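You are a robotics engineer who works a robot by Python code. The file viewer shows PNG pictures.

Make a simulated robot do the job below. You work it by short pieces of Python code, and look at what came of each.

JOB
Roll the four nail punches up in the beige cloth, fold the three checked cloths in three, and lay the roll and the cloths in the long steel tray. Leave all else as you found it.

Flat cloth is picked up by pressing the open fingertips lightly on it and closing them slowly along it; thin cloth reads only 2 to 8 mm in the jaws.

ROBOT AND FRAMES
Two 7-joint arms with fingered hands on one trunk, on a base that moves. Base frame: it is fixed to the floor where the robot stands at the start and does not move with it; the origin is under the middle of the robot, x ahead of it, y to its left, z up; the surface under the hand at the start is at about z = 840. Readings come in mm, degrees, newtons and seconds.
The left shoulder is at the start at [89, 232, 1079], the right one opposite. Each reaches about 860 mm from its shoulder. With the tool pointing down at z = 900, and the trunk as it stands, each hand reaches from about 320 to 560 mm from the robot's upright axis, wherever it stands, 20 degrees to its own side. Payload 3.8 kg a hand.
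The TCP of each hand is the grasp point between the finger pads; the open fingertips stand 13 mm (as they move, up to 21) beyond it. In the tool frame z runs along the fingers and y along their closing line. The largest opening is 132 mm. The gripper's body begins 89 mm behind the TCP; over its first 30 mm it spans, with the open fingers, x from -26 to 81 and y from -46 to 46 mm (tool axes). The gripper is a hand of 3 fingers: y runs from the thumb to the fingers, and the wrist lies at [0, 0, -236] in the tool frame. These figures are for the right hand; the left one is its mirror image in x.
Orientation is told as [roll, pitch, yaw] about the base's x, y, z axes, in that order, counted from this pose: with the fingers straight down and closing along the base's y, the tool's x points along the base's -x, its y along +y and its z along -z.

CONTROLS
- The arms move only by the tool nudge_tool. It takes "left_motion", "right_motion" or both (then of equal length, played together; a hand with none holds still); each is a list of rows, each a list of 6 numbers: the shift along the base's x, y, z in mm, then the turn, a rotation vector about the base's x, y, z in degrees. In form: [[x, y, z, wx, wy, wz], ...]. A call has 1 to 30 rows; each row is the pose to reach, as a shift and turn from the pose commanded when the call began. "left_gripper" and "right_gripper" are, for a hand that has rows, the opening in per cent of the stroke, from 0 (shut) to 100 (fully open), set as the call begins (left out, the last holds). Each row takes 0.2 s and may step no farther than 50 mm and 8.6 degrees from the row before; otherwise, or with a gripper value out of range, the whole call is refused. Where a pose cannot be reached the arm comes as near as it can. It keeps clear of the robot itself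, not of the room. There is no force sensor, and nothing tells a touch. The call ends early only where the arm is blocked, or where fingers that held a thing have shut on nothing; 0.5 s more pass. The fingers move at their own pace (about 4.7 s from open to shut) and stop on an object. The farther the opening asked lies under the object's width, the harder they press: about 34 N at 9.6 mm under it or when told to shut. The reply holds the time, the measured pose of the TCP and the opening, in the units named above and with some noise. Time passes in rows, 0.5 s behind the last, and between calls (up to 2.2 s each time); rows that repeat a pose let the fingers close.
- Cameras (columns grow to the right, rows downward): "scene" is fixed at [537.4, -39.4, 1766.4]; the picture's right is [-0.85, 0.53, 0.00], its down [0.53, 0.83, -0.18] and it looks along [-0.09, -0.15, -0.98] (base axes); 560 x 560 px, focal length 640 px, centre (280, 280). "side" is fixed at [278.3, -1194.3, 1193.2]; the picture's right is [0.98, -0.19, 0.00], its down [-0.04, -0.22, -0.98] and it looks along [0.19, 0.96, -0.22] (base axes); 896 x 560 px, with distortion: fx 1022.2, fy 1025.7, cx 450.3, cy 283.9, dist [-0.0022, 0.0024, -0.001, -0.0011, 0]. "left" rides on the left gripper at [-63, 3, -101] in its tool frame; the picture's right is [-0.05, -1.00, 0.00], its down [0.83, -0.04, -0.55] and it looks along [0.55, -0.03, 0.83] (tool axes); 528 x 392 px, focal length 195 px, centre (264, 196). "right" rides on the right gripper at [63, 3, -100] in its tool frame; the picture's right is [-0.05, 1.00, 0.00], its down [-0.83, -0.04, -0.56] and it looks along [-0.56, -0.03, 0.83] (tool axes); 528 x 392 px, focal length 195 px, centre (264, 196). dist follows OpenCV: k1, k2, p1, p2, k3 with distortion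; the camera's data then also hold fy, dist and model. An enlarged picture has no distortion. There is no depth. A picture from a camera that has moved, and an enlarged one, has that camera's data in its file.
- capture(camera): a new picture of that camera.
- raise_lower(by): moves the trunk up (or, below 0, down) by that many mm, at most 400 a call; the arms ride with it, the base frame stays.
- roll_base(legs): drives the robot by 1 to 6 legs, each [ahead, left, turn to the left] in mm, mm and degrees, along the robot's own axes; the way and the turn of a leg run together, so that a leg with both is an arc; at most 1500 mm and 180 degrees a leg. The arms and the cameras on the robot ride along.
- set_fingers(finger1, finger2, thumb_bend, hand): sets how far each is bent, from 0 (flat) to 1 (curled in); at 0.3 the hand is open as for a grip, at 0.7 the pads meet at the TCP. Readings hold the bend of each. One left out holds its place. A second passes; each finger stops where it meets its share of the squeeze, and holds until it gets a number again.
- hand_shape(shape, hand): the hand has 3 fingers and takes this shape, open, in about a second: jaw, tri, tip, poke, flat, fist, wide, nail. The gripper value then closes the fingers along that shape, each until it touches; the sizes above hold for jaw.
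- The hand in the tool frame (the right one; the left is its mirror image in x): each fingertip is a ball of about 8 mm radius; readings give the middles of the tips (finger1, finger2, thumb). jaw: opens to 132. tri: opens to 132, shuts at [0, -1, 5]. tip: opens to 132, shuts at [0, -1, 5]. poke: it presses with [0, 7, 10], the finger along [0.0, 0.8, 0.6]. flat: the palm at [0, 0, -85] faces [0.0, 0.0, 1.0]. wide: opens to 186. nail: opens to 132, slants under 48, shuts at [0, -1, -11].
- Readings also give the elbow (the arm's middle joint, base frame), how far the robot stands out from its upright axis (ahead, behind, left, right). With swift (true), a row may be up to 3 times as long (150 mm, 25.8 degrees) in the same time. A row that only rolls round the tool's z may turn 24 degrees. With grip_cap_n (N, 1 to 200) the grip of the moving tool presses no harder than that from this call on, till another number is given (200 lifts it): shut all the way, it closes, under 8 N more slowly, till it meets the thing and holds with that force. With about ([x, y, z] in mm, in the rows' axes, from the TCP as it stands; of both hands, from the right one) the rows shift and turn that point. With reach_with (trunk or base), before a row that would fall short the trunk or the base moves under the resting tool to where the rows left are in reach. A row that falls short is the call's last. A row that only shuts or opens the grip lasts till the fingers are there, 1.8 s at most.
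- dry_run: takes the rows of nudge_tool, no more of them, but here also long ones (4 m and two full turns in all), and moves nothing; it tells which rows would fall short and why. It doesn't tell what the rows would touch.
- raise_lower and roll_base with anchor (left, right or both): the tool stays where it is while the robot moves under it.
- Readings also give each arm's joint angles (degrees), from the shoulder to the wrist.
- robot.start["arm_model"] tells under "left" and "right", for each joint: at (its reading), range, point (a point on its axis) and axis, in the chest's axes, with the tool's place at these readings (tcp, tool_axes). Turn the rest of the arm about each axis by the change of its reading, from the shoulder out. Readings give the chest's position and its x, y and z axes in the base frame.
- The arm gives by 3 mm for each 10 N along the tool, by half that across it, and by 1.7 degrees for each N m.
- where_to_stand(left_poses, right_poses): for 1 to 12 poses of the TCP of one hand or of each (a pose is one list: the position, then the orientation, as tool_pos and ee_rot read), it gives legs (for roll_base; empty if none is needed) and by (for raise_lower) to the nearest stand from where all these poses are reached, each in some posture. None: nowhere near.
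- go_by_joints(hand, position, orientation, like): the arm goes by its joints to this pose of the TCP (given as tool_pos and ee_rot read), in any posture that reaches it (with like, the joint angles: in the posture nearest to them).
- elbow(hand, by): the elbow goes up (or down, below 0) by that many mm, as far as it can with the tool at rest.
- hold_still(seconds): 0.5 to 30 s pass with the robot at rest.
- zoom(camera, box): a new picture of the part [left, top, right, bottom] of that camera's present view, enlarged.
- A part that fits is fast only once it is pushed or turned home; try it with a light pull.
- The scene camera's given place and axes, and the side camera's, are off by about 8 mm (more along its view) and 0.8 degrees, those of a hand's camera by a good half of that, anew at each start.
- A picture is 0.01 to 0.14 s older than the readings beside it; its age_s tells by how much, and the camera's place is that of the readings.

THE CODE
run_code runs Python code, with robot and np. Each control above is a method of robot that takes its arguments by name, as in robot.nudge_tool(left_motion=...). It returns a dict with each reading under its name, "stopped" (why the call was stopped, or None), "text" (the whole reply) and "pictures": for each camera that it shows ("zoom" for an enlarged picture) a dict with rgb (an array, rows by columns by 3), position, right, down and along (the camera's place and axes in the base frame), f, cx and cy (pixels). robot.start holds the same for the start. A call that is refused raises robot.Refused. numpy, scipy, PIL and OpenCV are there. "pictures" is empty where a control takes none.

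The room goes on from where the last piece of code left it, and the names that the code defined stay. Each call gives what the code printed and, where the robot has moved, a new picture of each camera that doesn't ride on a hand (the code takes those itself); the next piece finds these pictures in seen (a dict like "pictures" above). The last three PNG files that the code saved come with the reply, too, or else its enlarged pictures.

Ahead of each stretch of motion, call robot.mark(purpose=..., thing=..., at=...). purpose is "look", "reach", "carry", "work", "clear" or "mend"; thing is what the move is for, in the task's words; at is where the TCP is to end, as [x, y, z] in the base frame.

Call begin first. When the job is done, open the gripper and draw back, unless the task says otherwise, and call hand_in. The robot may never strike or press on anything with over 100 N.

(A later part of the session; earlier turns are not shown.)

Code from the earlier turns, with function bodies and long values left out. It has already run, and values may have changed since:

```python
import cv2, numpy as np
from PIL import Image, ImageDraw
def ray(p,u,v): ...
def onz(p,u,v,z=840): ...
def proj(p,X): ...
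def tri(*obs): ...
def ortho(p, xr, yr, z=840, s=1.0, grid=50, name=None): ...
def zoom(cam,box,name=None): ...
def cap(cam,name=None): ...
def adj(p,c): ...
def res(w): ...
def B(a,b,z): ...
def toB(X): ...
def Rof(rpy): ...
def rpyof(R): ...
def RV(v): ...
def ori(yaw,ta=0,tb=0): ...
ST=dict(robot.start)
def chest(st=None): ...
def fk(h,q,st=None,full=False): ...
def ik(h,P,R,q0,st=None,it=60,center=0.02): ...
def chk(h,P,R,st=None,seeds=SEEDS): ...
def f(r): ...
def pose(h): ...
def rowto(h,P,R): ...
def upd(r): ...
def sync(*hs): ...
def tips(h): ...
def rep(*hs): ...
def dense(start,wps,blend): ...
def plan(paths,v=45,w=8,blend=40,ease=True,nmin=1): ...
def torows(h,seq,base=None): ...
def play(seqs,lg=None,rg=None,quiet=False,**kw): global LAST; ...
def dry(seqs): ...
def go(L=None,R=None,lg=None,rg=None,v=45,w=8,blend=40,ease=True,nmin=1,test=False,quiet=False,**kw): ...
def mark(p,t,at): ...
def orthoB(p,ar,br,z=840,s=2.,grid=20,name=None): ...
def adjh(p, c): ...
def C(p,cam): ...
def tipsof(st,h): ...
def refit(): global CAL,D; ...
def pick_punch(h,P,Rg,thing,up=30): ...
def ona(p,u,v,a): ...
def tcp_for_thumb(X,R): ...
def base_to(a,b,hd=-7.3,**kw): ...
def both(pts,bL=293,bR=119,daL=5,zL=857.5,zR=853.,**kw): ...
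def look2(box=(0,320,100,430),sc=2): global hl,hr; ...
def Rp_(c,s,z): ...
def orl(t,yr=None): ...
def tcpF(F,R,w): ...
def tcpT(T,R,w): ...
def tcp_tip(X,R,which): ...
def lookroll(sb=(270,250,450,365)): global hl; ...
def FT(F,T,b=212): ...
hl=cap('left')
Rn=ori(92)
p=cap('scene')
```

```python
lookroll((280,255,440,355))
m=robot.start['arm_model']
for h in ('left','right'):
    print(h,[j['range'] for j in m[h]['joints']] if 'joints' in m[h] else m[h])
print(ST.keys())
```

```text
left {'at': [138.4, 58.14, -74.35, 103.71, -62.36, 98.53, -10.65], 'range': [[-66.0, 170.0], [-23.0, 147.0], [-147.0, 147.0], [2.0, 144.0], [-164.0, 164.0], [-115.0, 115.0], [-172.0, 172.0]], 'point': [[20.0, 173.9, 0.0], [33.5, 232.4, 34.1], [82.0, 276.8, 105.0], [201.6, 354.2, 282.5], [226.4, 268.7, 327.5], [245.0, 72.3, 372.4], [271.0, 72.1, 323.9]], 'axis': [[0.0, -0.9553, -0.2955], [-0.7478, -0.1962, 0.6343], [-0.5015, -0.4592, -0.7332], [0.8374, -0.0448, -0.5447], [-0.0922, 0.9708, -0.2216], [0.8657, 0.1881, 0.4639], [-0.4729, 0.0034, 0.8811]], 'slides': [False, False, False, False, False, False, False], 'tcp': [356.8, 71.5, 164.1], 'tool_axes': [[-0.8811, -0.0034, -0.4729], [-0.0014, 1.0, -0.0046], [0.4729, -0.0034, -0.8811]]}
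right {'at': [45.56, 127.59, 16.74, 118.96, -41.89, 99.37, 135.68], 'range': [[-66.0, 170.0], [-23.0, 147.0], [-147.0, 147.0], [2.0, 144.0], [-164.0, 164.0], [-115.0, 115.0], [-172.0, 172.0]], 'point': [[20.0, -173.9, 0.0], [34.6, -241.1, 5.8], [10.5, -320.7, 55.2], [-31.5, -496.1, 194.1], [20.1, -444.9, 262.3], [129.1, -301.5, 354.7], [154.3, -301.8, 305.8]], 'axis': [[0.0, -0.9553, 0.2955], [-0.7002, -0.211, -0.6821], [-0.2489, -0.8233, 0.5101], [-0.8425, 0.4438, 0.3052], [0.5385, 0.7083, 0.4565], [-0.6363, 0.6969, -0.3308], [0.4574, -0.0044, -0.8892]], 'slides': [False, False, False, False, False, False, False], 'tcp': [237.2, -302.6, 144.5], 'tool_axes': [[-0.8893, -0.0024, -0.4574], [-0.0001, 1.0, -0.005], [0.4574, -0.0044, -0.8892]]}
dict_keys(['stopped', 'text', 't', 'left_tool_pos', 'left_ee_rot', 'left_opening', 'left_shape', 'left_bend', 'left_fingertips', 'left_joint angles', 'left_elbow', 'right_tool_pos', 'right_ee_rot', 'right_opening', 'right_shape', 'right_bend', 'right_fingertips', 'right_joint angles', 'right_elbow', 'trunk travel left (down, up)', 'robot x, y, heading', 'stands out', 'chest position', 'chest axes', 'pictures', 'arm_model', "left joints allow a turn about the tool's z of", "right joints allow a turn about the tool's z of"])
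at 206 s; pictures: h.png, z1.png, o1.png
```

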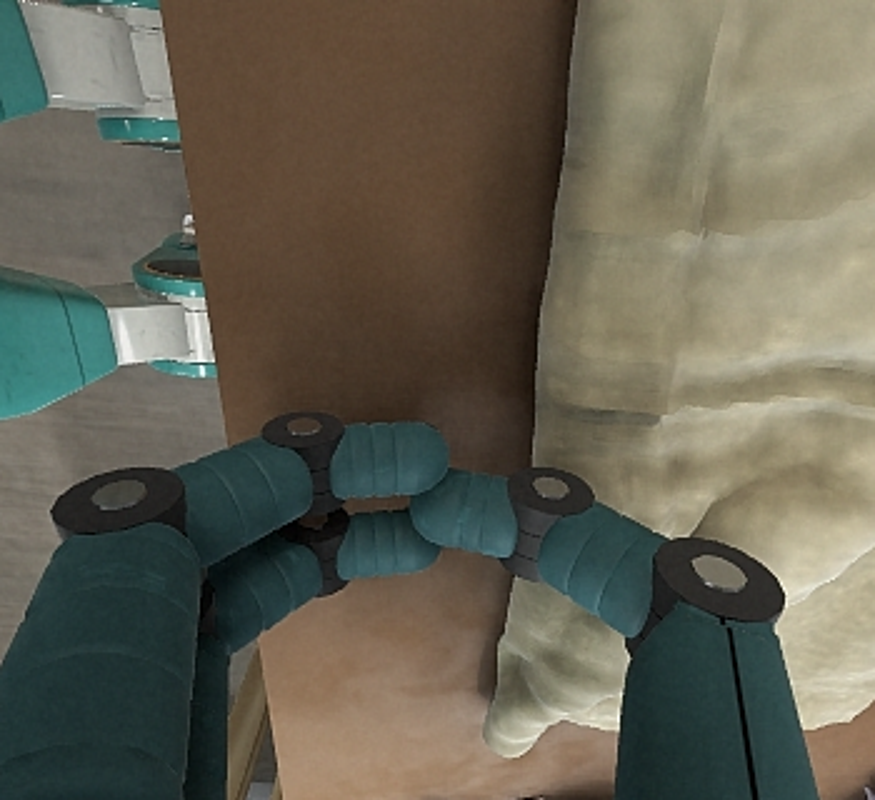

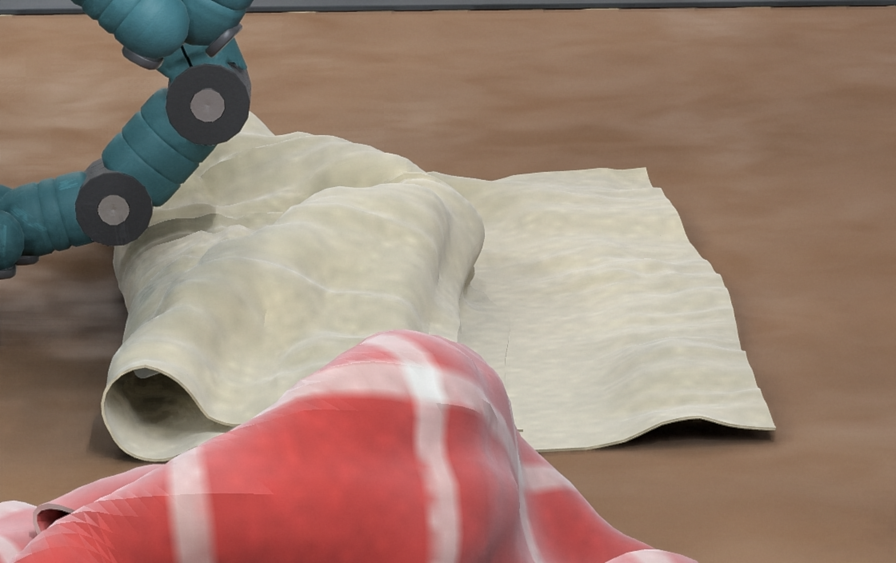

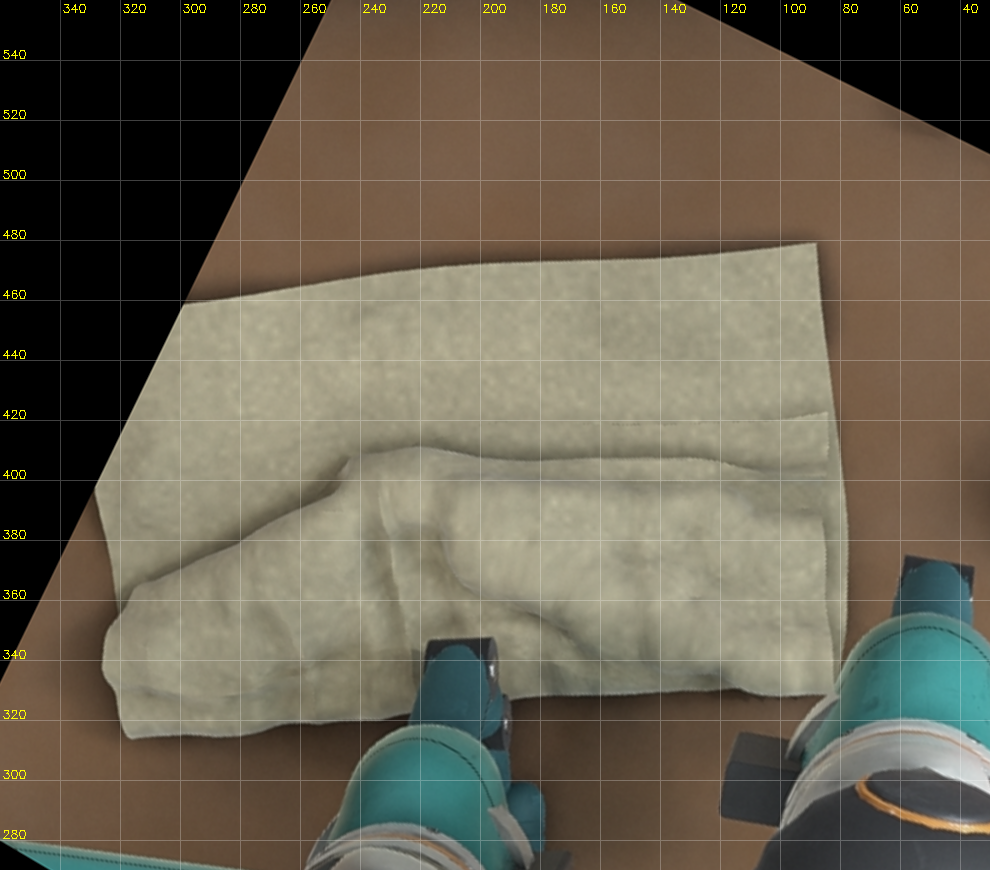

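```python
zs=C(zoom('side',(280,255,440,355)),'side')
def onb(p,u,v,b):
    o=toB(p['position']);d=toB(ray(p,u,v)) if np.ndim(ray(p,u,v))==1 else toB(ray(p,u,v)[1])
    return o+d*(b-o[1])/d[1]
for (u,v,b) in [(485,235,220),(440,178,225),(470,290,220),(350,187,200),(420,172,240),(300,133,280),(245,112,325),(140,368,84),(103,410,82),(225,422,85),(775,430,88),(690,417,86),(160,461,82)]:
    print((u,v),onb(zs,u,v,b).round(1))
```

```text
(485, 235) [412.2 220.  858.3]
(440, 178) [401.3 225.  871.6]
(470, 290) [408.3 220.  844.4]
(350, 187) [380.2 200.  875.4]
(420, 172) [396.  240.  869.7]
(300, 133) [364.7 280.  870.9]
(245, 112) [348.4 325.  866.5]
(140, 368) [337.7  84.  862.1]
(103, 410) [329.5  82.  853.1]
(225, 422) [356.   85.  849.2]
(775, 430) [478.3  88.  844.9]
(690, 417) [459.2  86.  848.7]
(160, 461) [341.7  82.  841.2]
at 208 s; pictures: 381_zoom.png
```

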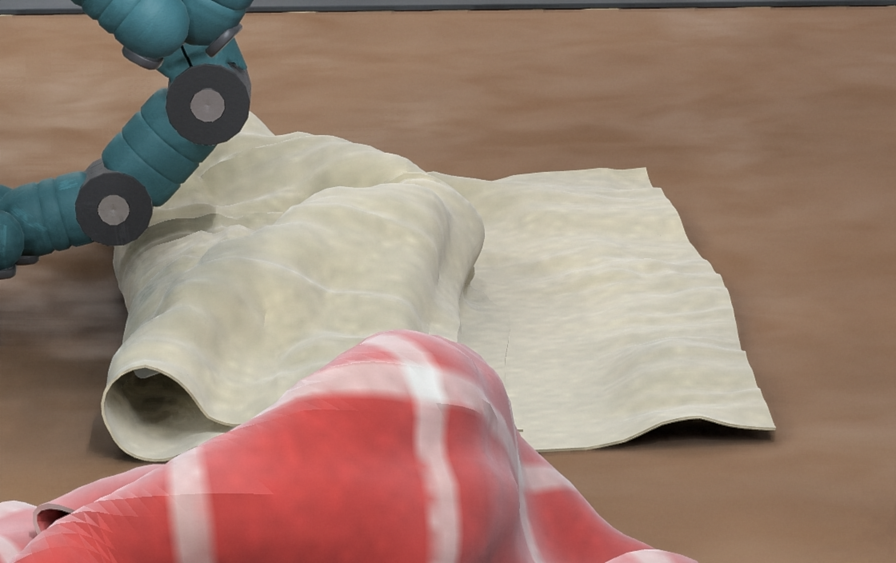

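```python
Rg=ori(90,14)
G=B(401,232,868)
mark('mend','beige cloth',G)
go(L=[(B(296,196,885),ori(91,0)),(B(335,212,925),ori(90,4))],blend=15,quiet=True)
upd(robot.hand_shape(shape='jaw',hand='left'))
go(L=[(B(405,232,915),Rg),(B(405,232,892),Rg)],lg=38,nmin=15,blend=20,grip_cap_n=20)
lookroll((280,235,460,355))
```

```text
left t 213.4 tcp [405.5 232.5 891.6] err [ 0.5  0.5 -0.4] [-0.1 -0.1  0.1] open 38.7 q [131, 46, -92, 95, -60, 83, 71] 
   tips [[379.4, 244.2, 891.8], [378.2, 220.8, 892.6], [432.4, 232.8, 881.5]] tipz [6.1 5.6 3.3]
at 214 s; pictures: scene, side, h.png, z1.png, o1.png
```

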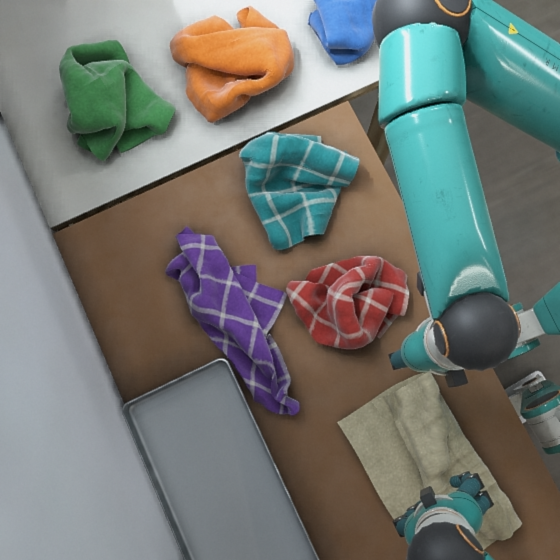

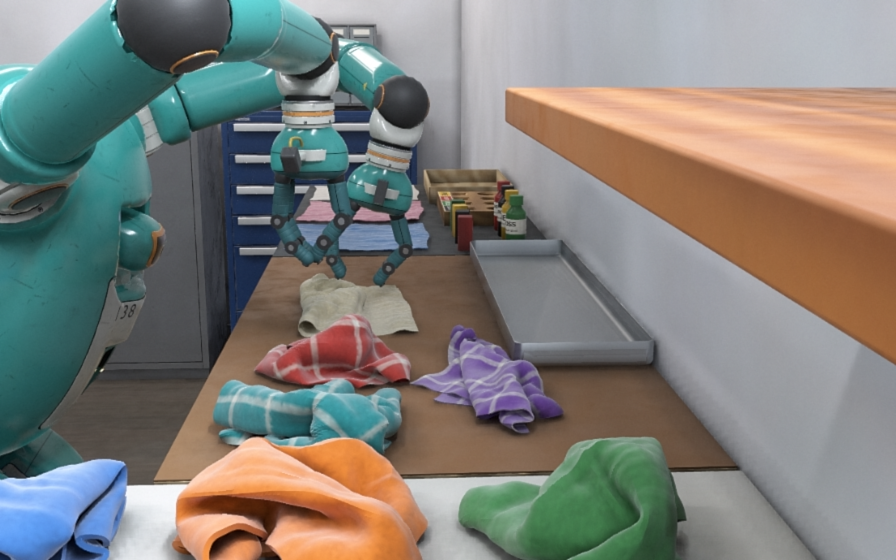

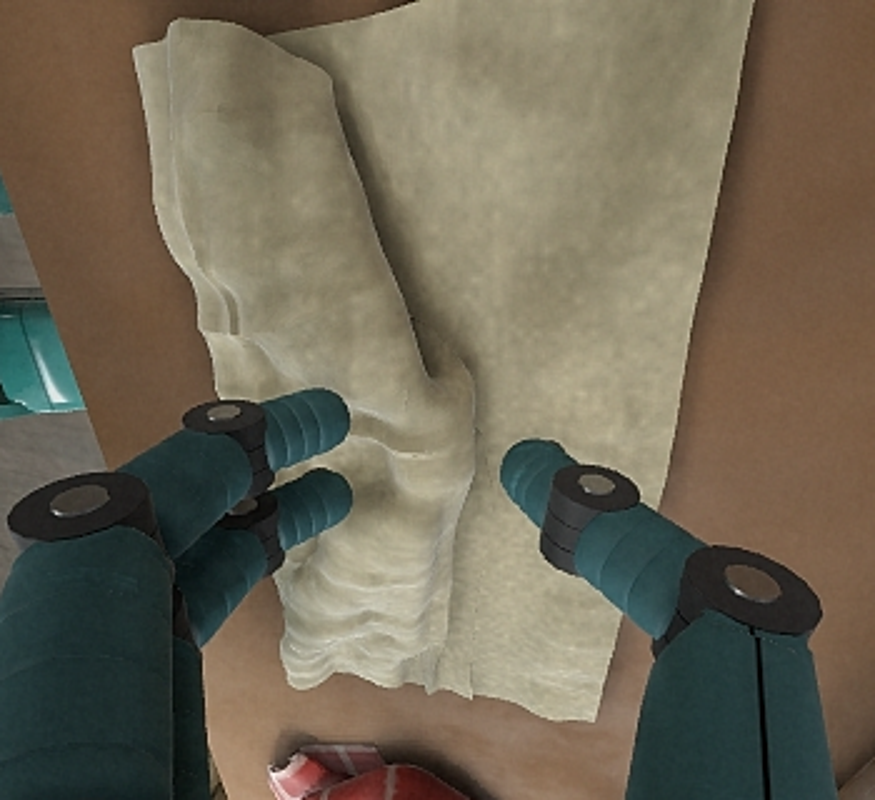

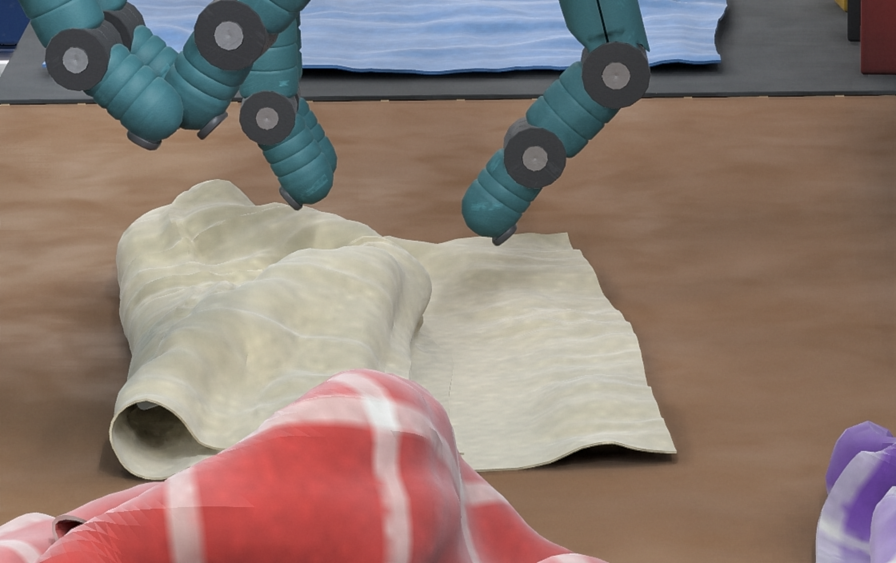

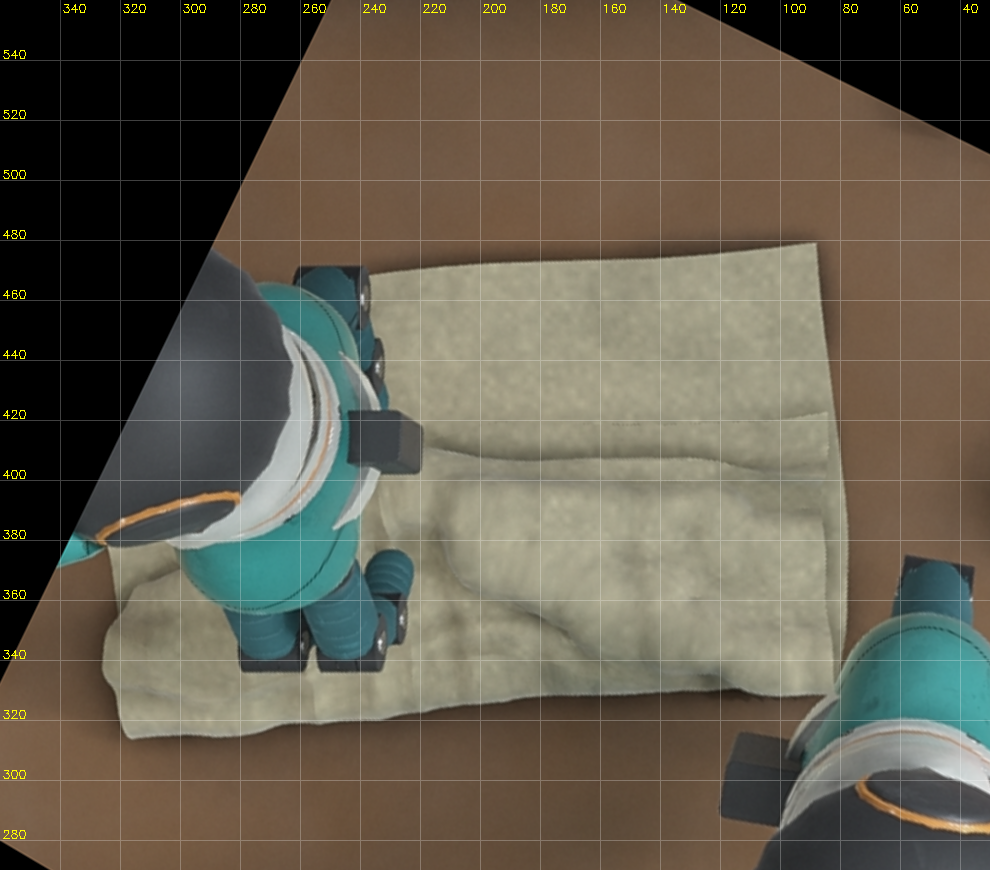

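```python
G=B(401,232,867)
go(L=[(G,Rg)],v=14,quiet=True)
play({'left':[(G,Rg)]*3},lg=0,grip_cap_n=20)
lookroll((280,235,460,355))
```

```text
left t 220.3 tcp [401.2 231.9 869. ] err [ 0.2 -0.1  2. ] [-0.2 -0.1  0. ] open 0.0 q [130, 46, -94, 96, -61, 80, 72] 
   tips [[396.1, 243.7, 863.9], [394.1, 219.9, 863.6], [407.7, 232.1, 862.5]] tipz [6.1 7.  4.7]
at 221 s; pictures: scene, side, h.png, z1.png, o1.png
```

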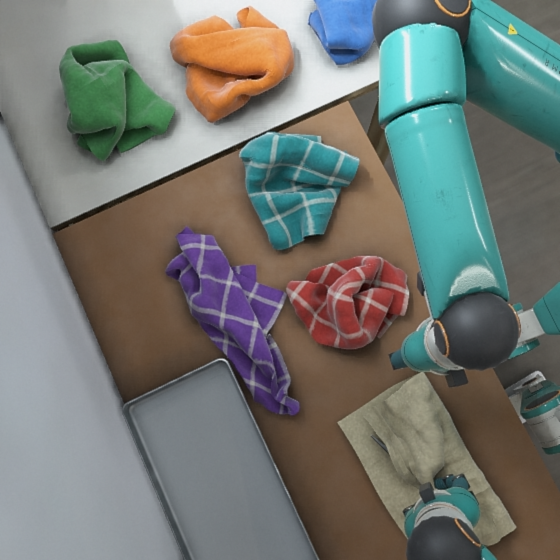

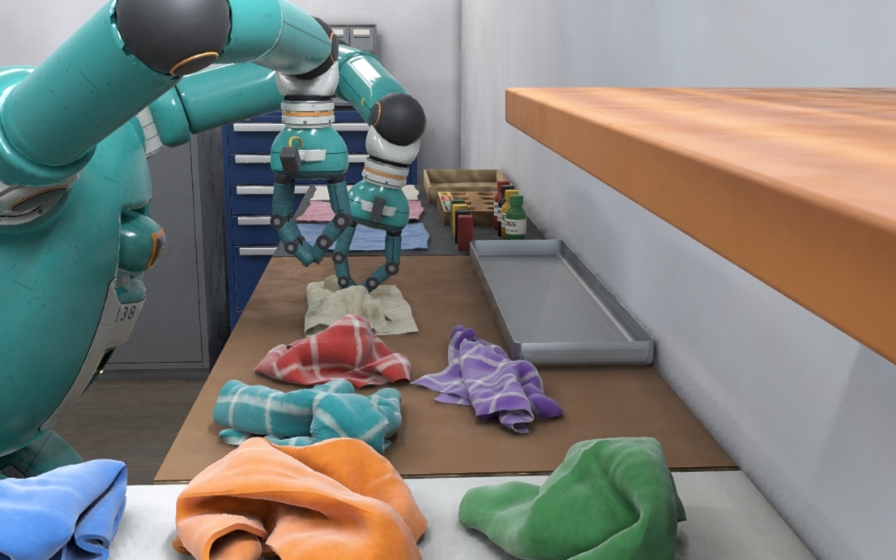

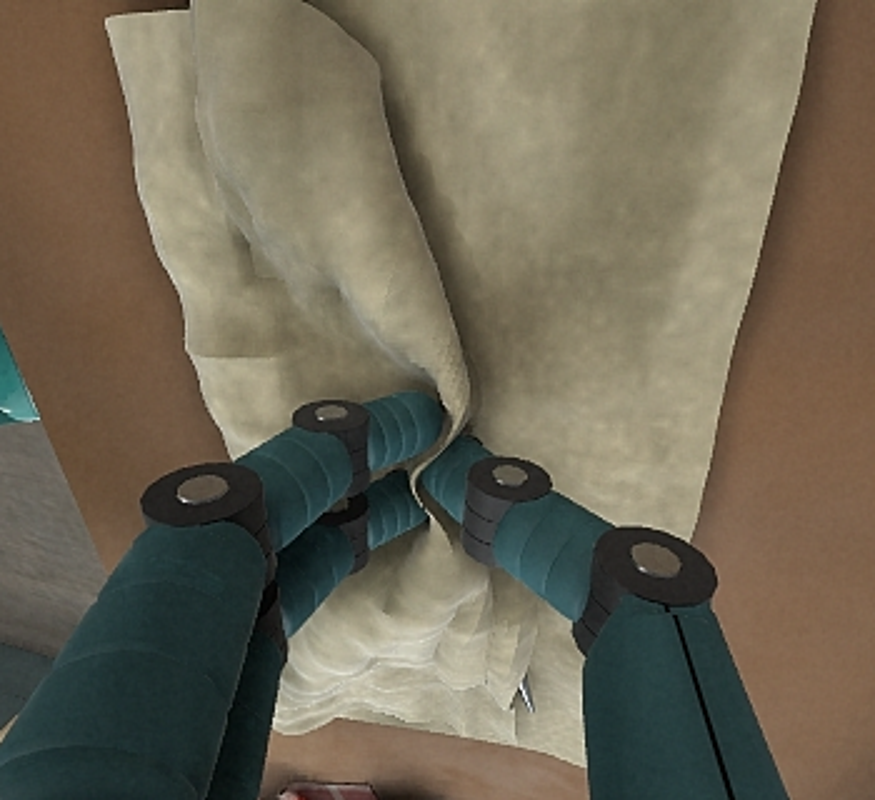

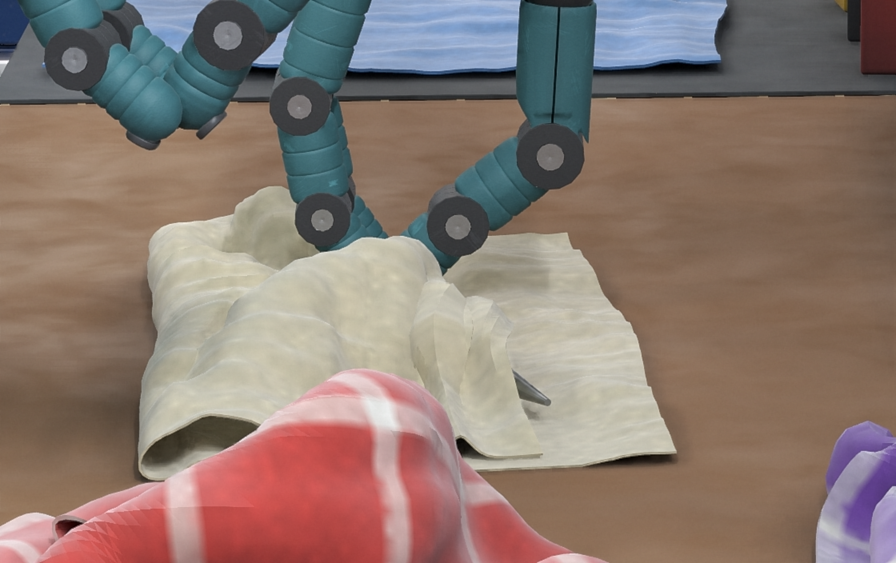

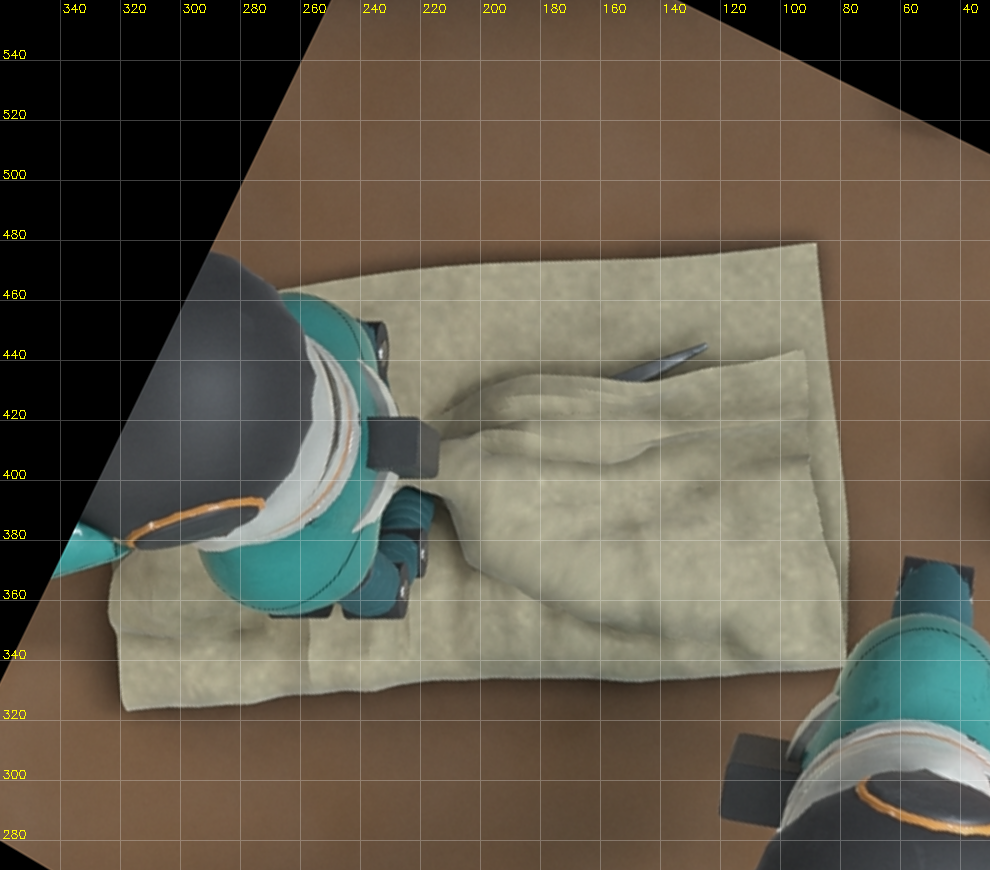

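```python
mark('mend','beige cloth',B(335,228,918))
go(L=[(B(395,231,895),ori(90,10)),(B(365,229,915),ori(90,0)),(B(335,228,920),ori(90,-10))],v=14,w=4,blend=15)
lookroll((270,215,480,355))
```

```text
left t 223.8 tcp [335.1 228.3 920.5] err [0.1 0.3 0.5] [-0.3  0.1  0.1] open 0.0 q [145, 51, -94, 127, -77, 72, 103] 
   tips [[332.5, 240.2, 913.8], [332.6, 216.6, 914.1], [343.7, 228.6, 917.2]] tipz [6.1 5.9 4.7]
at 225 s; pictures: scene, side, h.png, z1.png, o1.png
```

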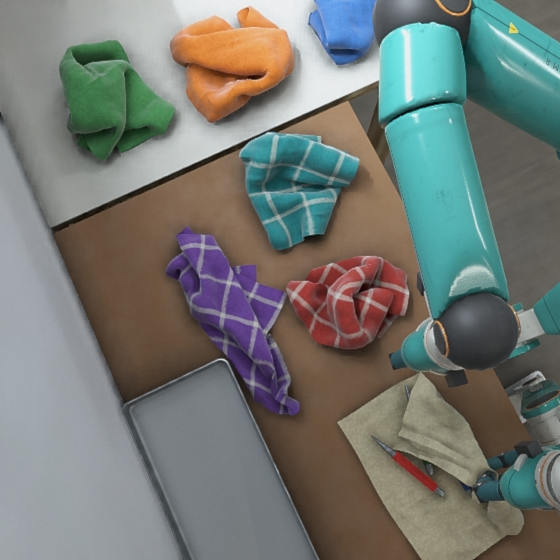

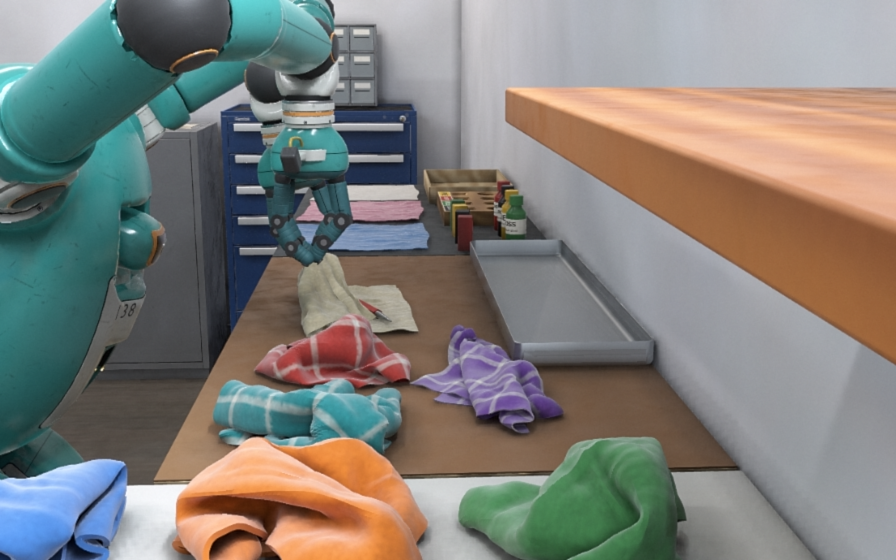

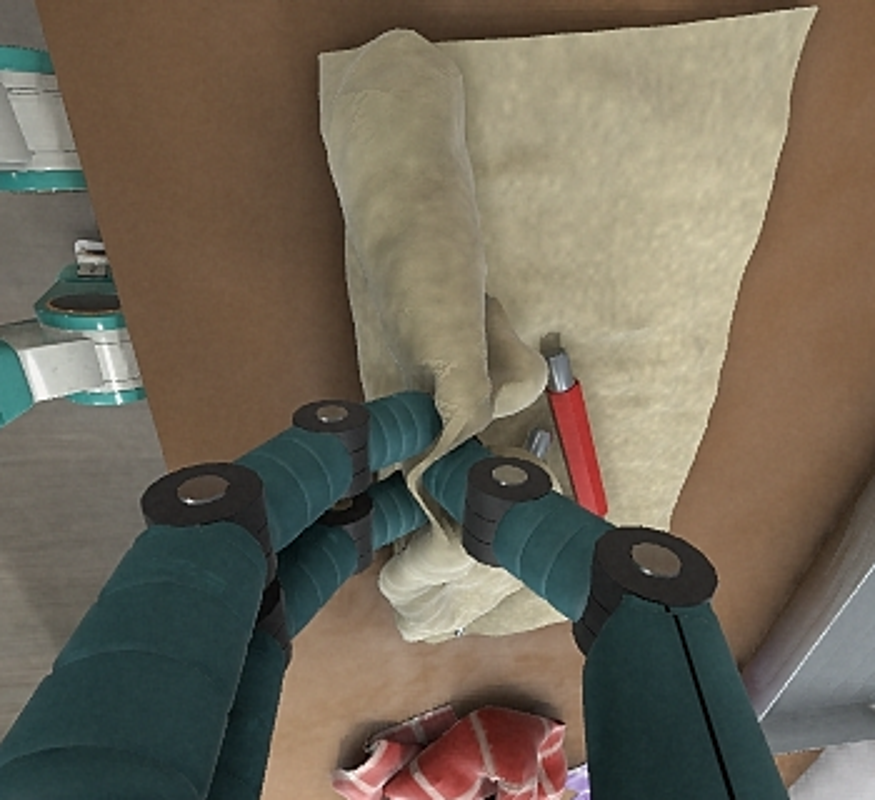

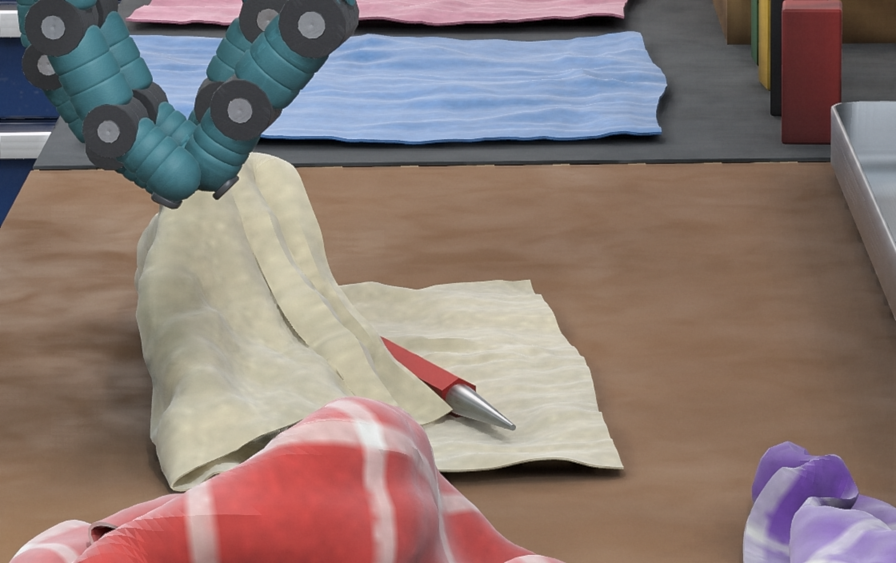

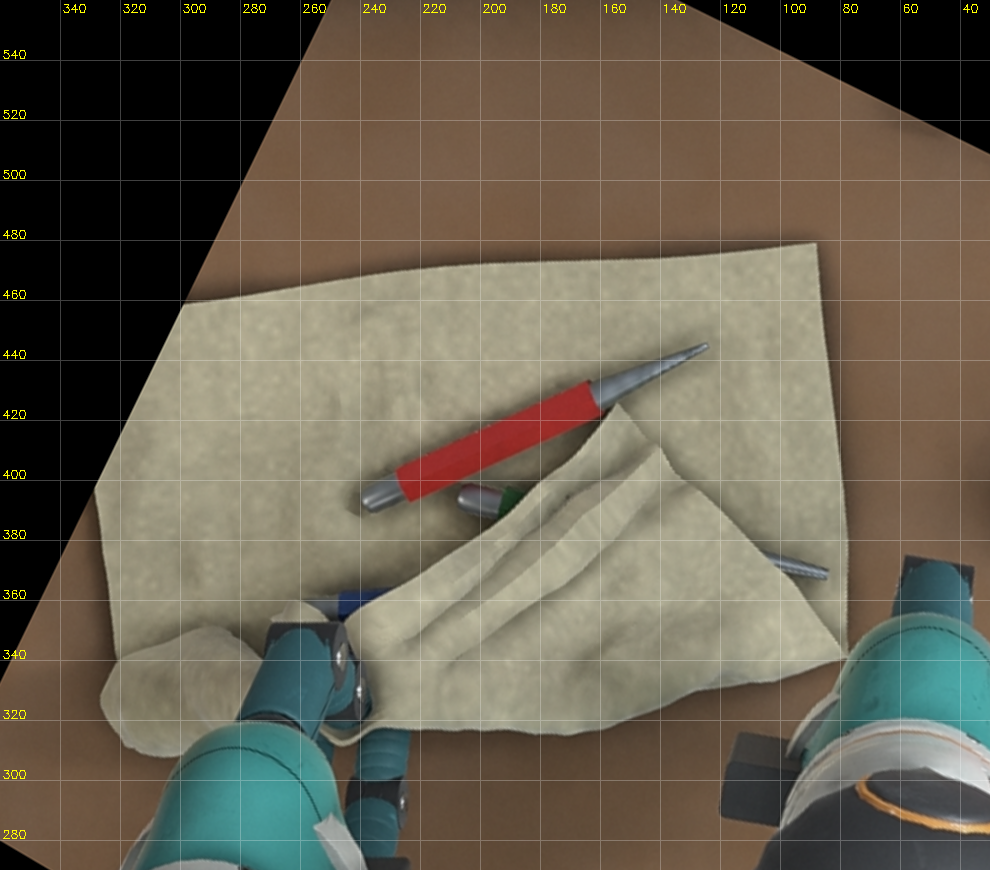

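```python
path=[(B(295,228,912),ori(90,-8)),(B(262,228,888),ori(90,-5))]
go(L=path,v=14,w=4,blend=15,test=True)
mark('mend','beige cloth',B(262,228,888))
go(L=path,v=14,w=4,blend=15)
def lookroll(sb=(270,250,450,365),ar=(220,520),br=(30,360),z=848):
    global hl
    hl=cap('left');Image.fromarray(hl['rgb'][0:330,40:490]).resize((900,660),Image.BICUBIC).save('h.png')
    zoom('side',sb,'z1.png')
    orthoB(C(zoom('scene',[300,300,560,560]),'scene'),ar,br,z=z,s=3,name='o1.png')
lookroll((230,215,450,355))
```

```text
8 rows every row is in reach
left t 229.0 tcp [262.5 228.7 888.1] err [0.5 0.7 0.1] [-0.2 -0.   0. ] open 0.0 q [143, 47, -93, 136, -78, 69, 115] 
   tips [[259.3, 240.6, 881.7], [259.4, 217.0, 881.9], [270.7, 229.0, 884.1]] tipz [6.1 5.9 4.7]
at 230 s; pictures: scene, side, h.png, z1.png, o1.png
```

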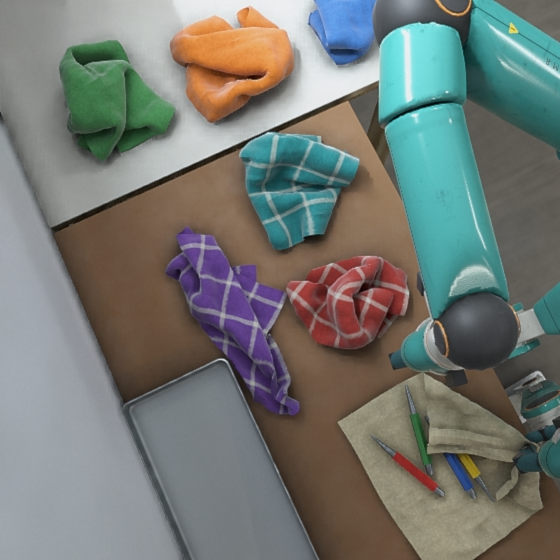

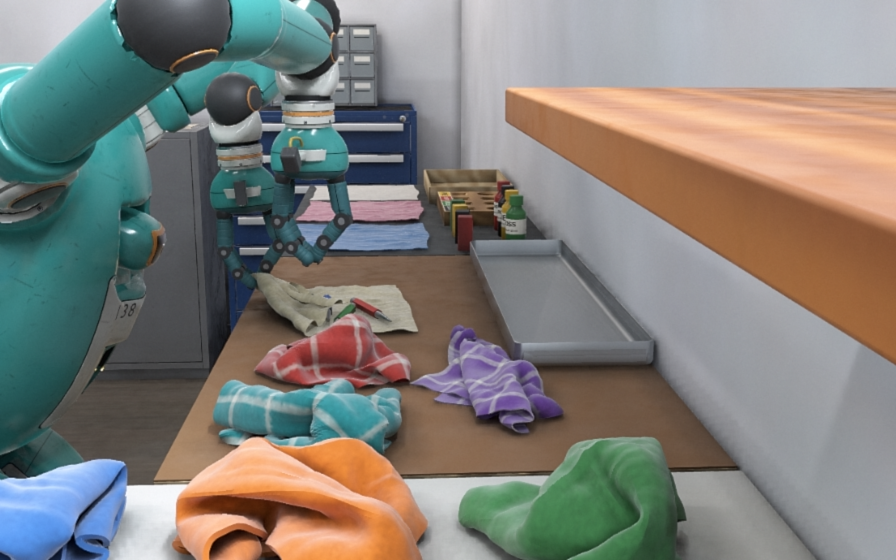

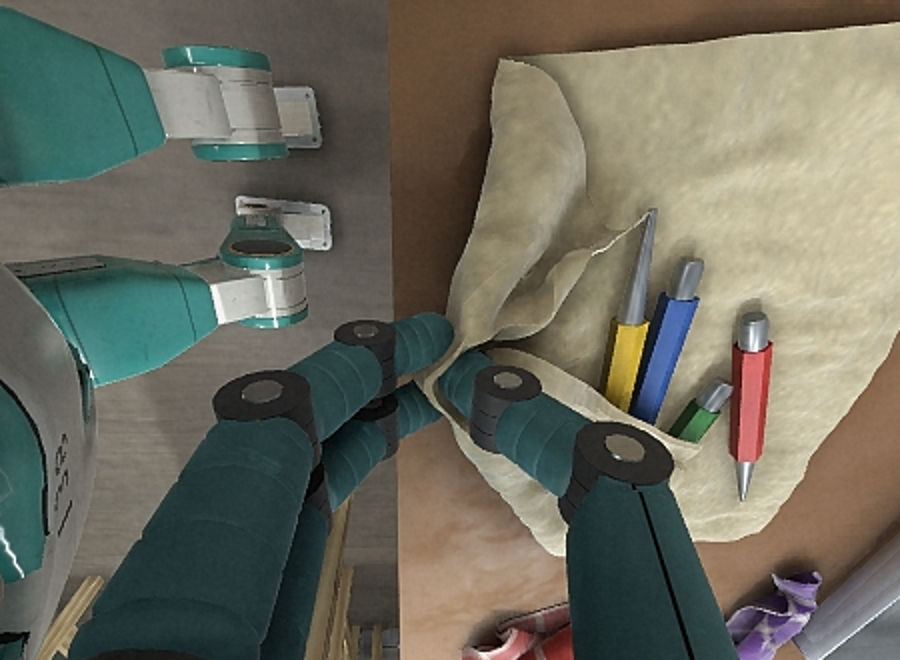

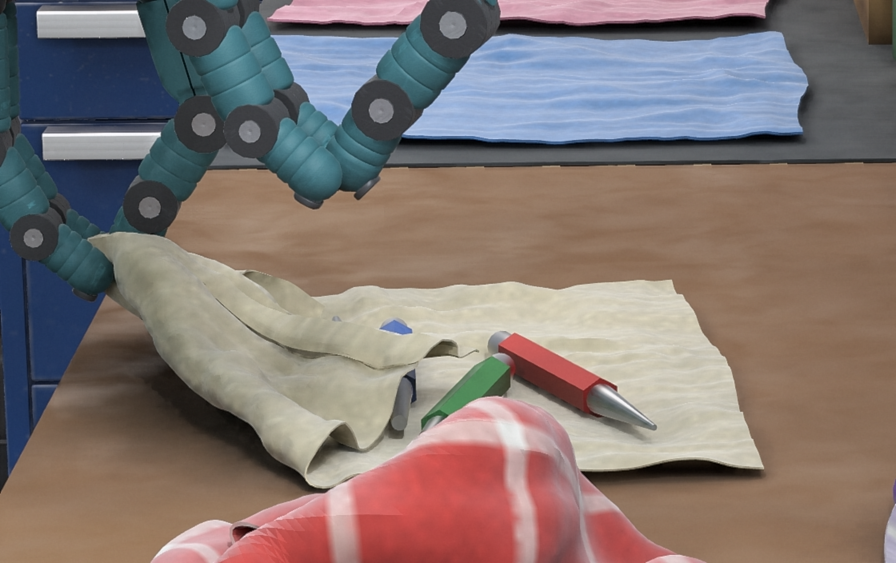

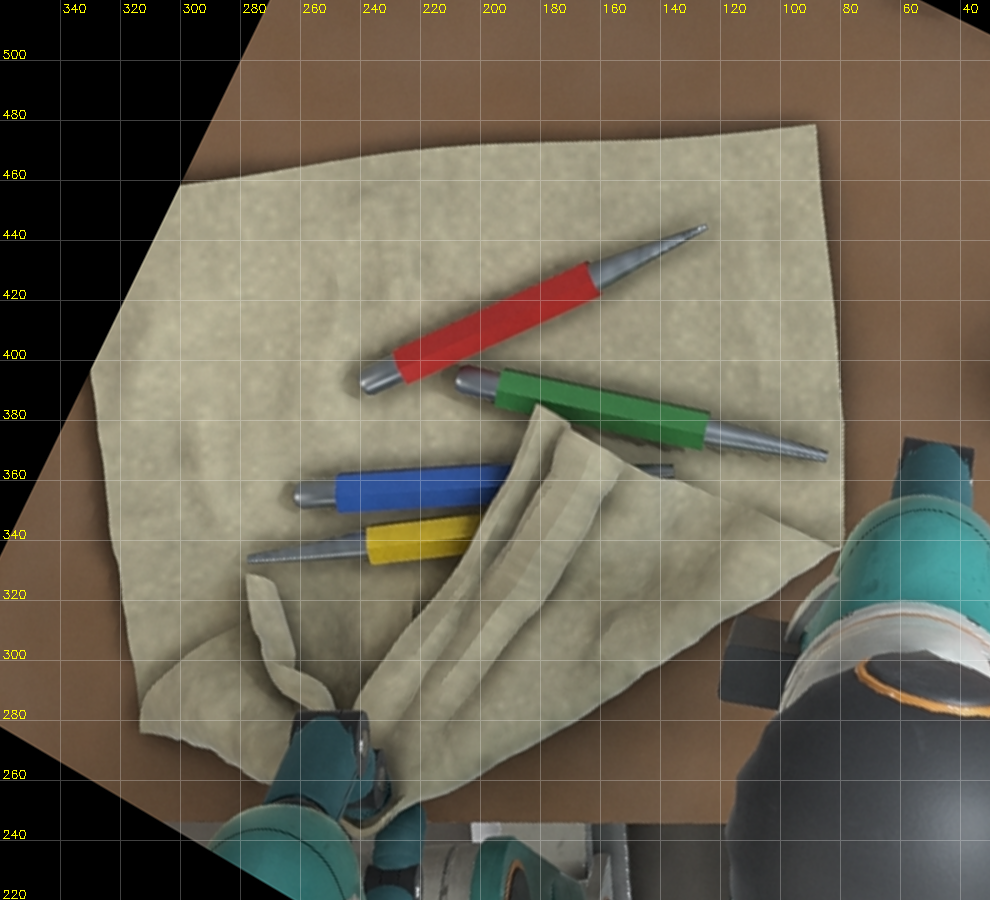

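```python
for k in ST:
    if 'allow' in k: print(k,ST[k])
for yaw in (0,-30,30,150,180):
    q,ep,er=ik('right',B(368,178,872),ori(yaw),ST['right_joint angles']);print('R',yaw,q.round(),round(ep,1),round(er,1))
for yaw in (0,-30,30,150,180):
    q,ep,er=ik('right',B(262,100,872),ori(yaw),ST['right_joint angles']);print('R2',yaw,q.round(),round(ep,1),round(er,1))
for yaw in (0,30,150,180):
    q,ep,er=ik('left',B(320,280,872),ori(yaw),ST['left_joint angles']);print('L',yaw,q.round(),round(ep,1),round(er,1))
zs=C(zoom('side',(290,280,390,345),'z1.png'),'side')
zc=C(zoom('scene',(400,400,500,500),'z2.png'),'scene')
hr=cap('right');Image.fromarray(hr['rgb'][100:330,150:400]).resize((1000,920),Image.BICUBIC).save('h.png')
```

```text
left joints allow a turn about the tool's z of [290.0, -60.0]
right joints allow a turn about the tool's z of [90.0, -260.0]
R 0 [ 162.   39. -128.  115.  -50.   46.  164.] 0.0 0.0
R -30 [ 168.   27. -144.  114.  -23.   35.  170.] 36.6 5.2
R 30 [ 140.   49. -101.  115.  -71.   67.  149.] 0.0 0.0
R 150 [127.  49. -86. 115. -78.  79.  32.] 0.0 0.0
R 180 [127.  49. -86. 115. -78.  79.   2.] 0.0 0.0
R2 0 [ 168.   46. -139.  142.  -58.   32.  170.] 39.4 8.2
R2 -30 [ 168.   34. -145.  142.  -26.   21.  170.] 88.3 18.6
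R2 30 [ 148.   62. -108.  142.  -76.   61.  162.] 9.7 1.3
R2 150 [122.  63. -78. 142. -80.  82.  47.] 8.4 1.4
R2 180 [121.  63. -78. 142. -80.  82.  17.] 8.4 1.4
L 0 [126.  59. -84. 130. -79.  79.   7.] 0.0 0.0
L 30 [126.  59. -84. 130. -79.  79.  37.] 0.0 0.0
L 150 [ 141.   58. -103.  130.  -74.   66.  154.] 0.0 0.0
L 180 [ 167.   46. -133.  129.  -56.   41.  170.] 0.0 0.0
at 233 s; pictures: z1.png, z2.png, h.png
```

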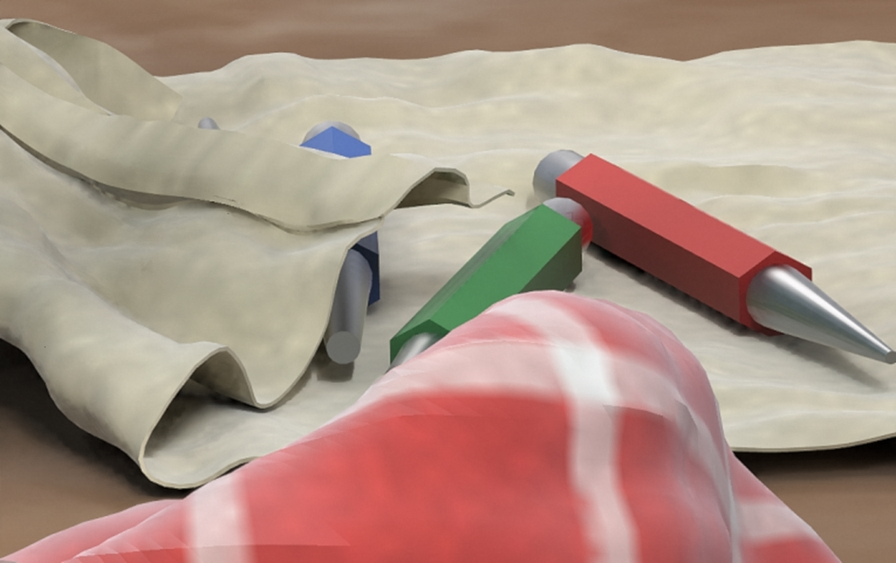

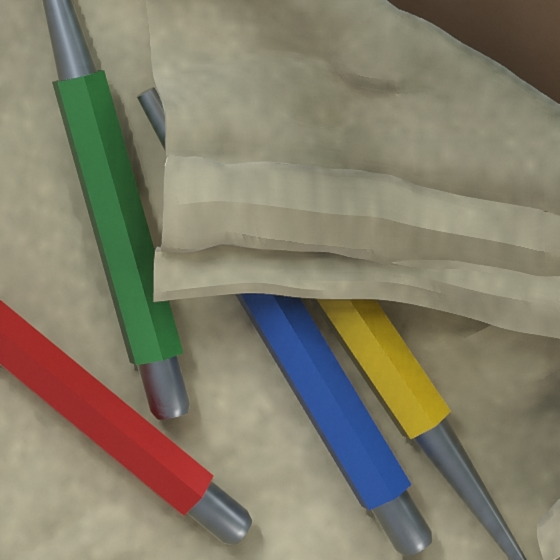

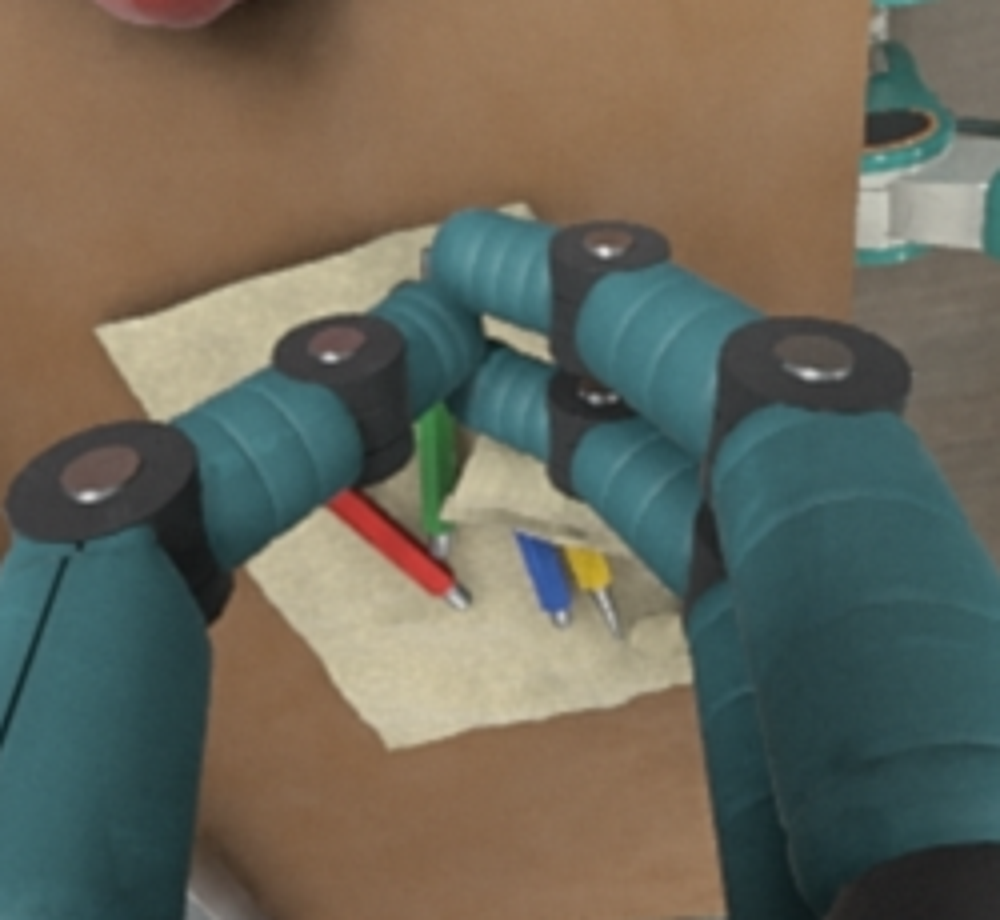

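```python
for nm,a,b in [('corner',(513,192),(154,300)),('c2',(468,205),(157,248)),('c3',(440,170),(163,232)),('c4',(380,215),(167,158)),('redtip',(893,357),None),('bluetip',(344,347),(148,93)),('greenhead',(565,215),(168,410))]:
    if b is None: continue
    X,r=tri((zs,*a),(zc,*b));print(nm,toB(X).round(1),r)
for nm,b,z in [('edge on blue',(260,294),860),('edge on yellow',(350,299),862),('edge',(450,315),866),('edge',(558,338),872)]:
    print(nm,toB(onz(zc,*b,z)).round(1))
```

```text
corner [387.2 178.6 861.2] [0.0, 0.0]
c2 [380.8 167.9 861.9] [0.0, 0.0]
c3 [377.7 164.3 868.1] [1.0, 1.0]
c4 [368.6 149.6 865. ] [0.3, 0.3]
bluetip [362.9 135.8 848.5] [0.4, 0.4]
greenhead [394.6 205.  850.8] [0.2, 0.2]
edge on blue [362.9 188.9 860. ]
edge on yellow [344.1 199.2 862. ]
edge [324.9 212.4 866. ]
edge [305.5 227.2 872. ]
at 233 s; pictures: none, as the robot has not moved
```

```python
Rc=ori(150,3,5)
G=B(367,172,869)
path=[(B(385,110,940),ori(115,2,2)),(B(369,170,905),Rc),(B(367.5,172,892),Rc)]
go(R=path,test=True,w=12)
mark('mend','beige cloth',G)
go(R=path,rg=32,w=8.4,blend=20,grip_cap_n=20)
hr=cap('right');Image.fromarray(hr['rgb'][60:320,130:400]).resize((945,910),Image.BICUBIC).save('h.png')
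zs=C(zoom('side',(270,255,410,345),'z1.png'),'side')
```

```text
9 rows every row is in reach
right t 237.5 tcp [368.5 172.9 891.6] err [ 1.   0.9 -0.4] [-0.2 -0.   0.2] open 31.5 q [131, 47, -87, 110, -72, 85, 29] 
   tips [[367.7, 145.3, 889.1], [345.1, 157.8, 889.2], [381.0, 194.2, 885.3]] tipz [5.  5.  3.7]
at 238 s; pictures: scene, side, h.png, z1.png
```

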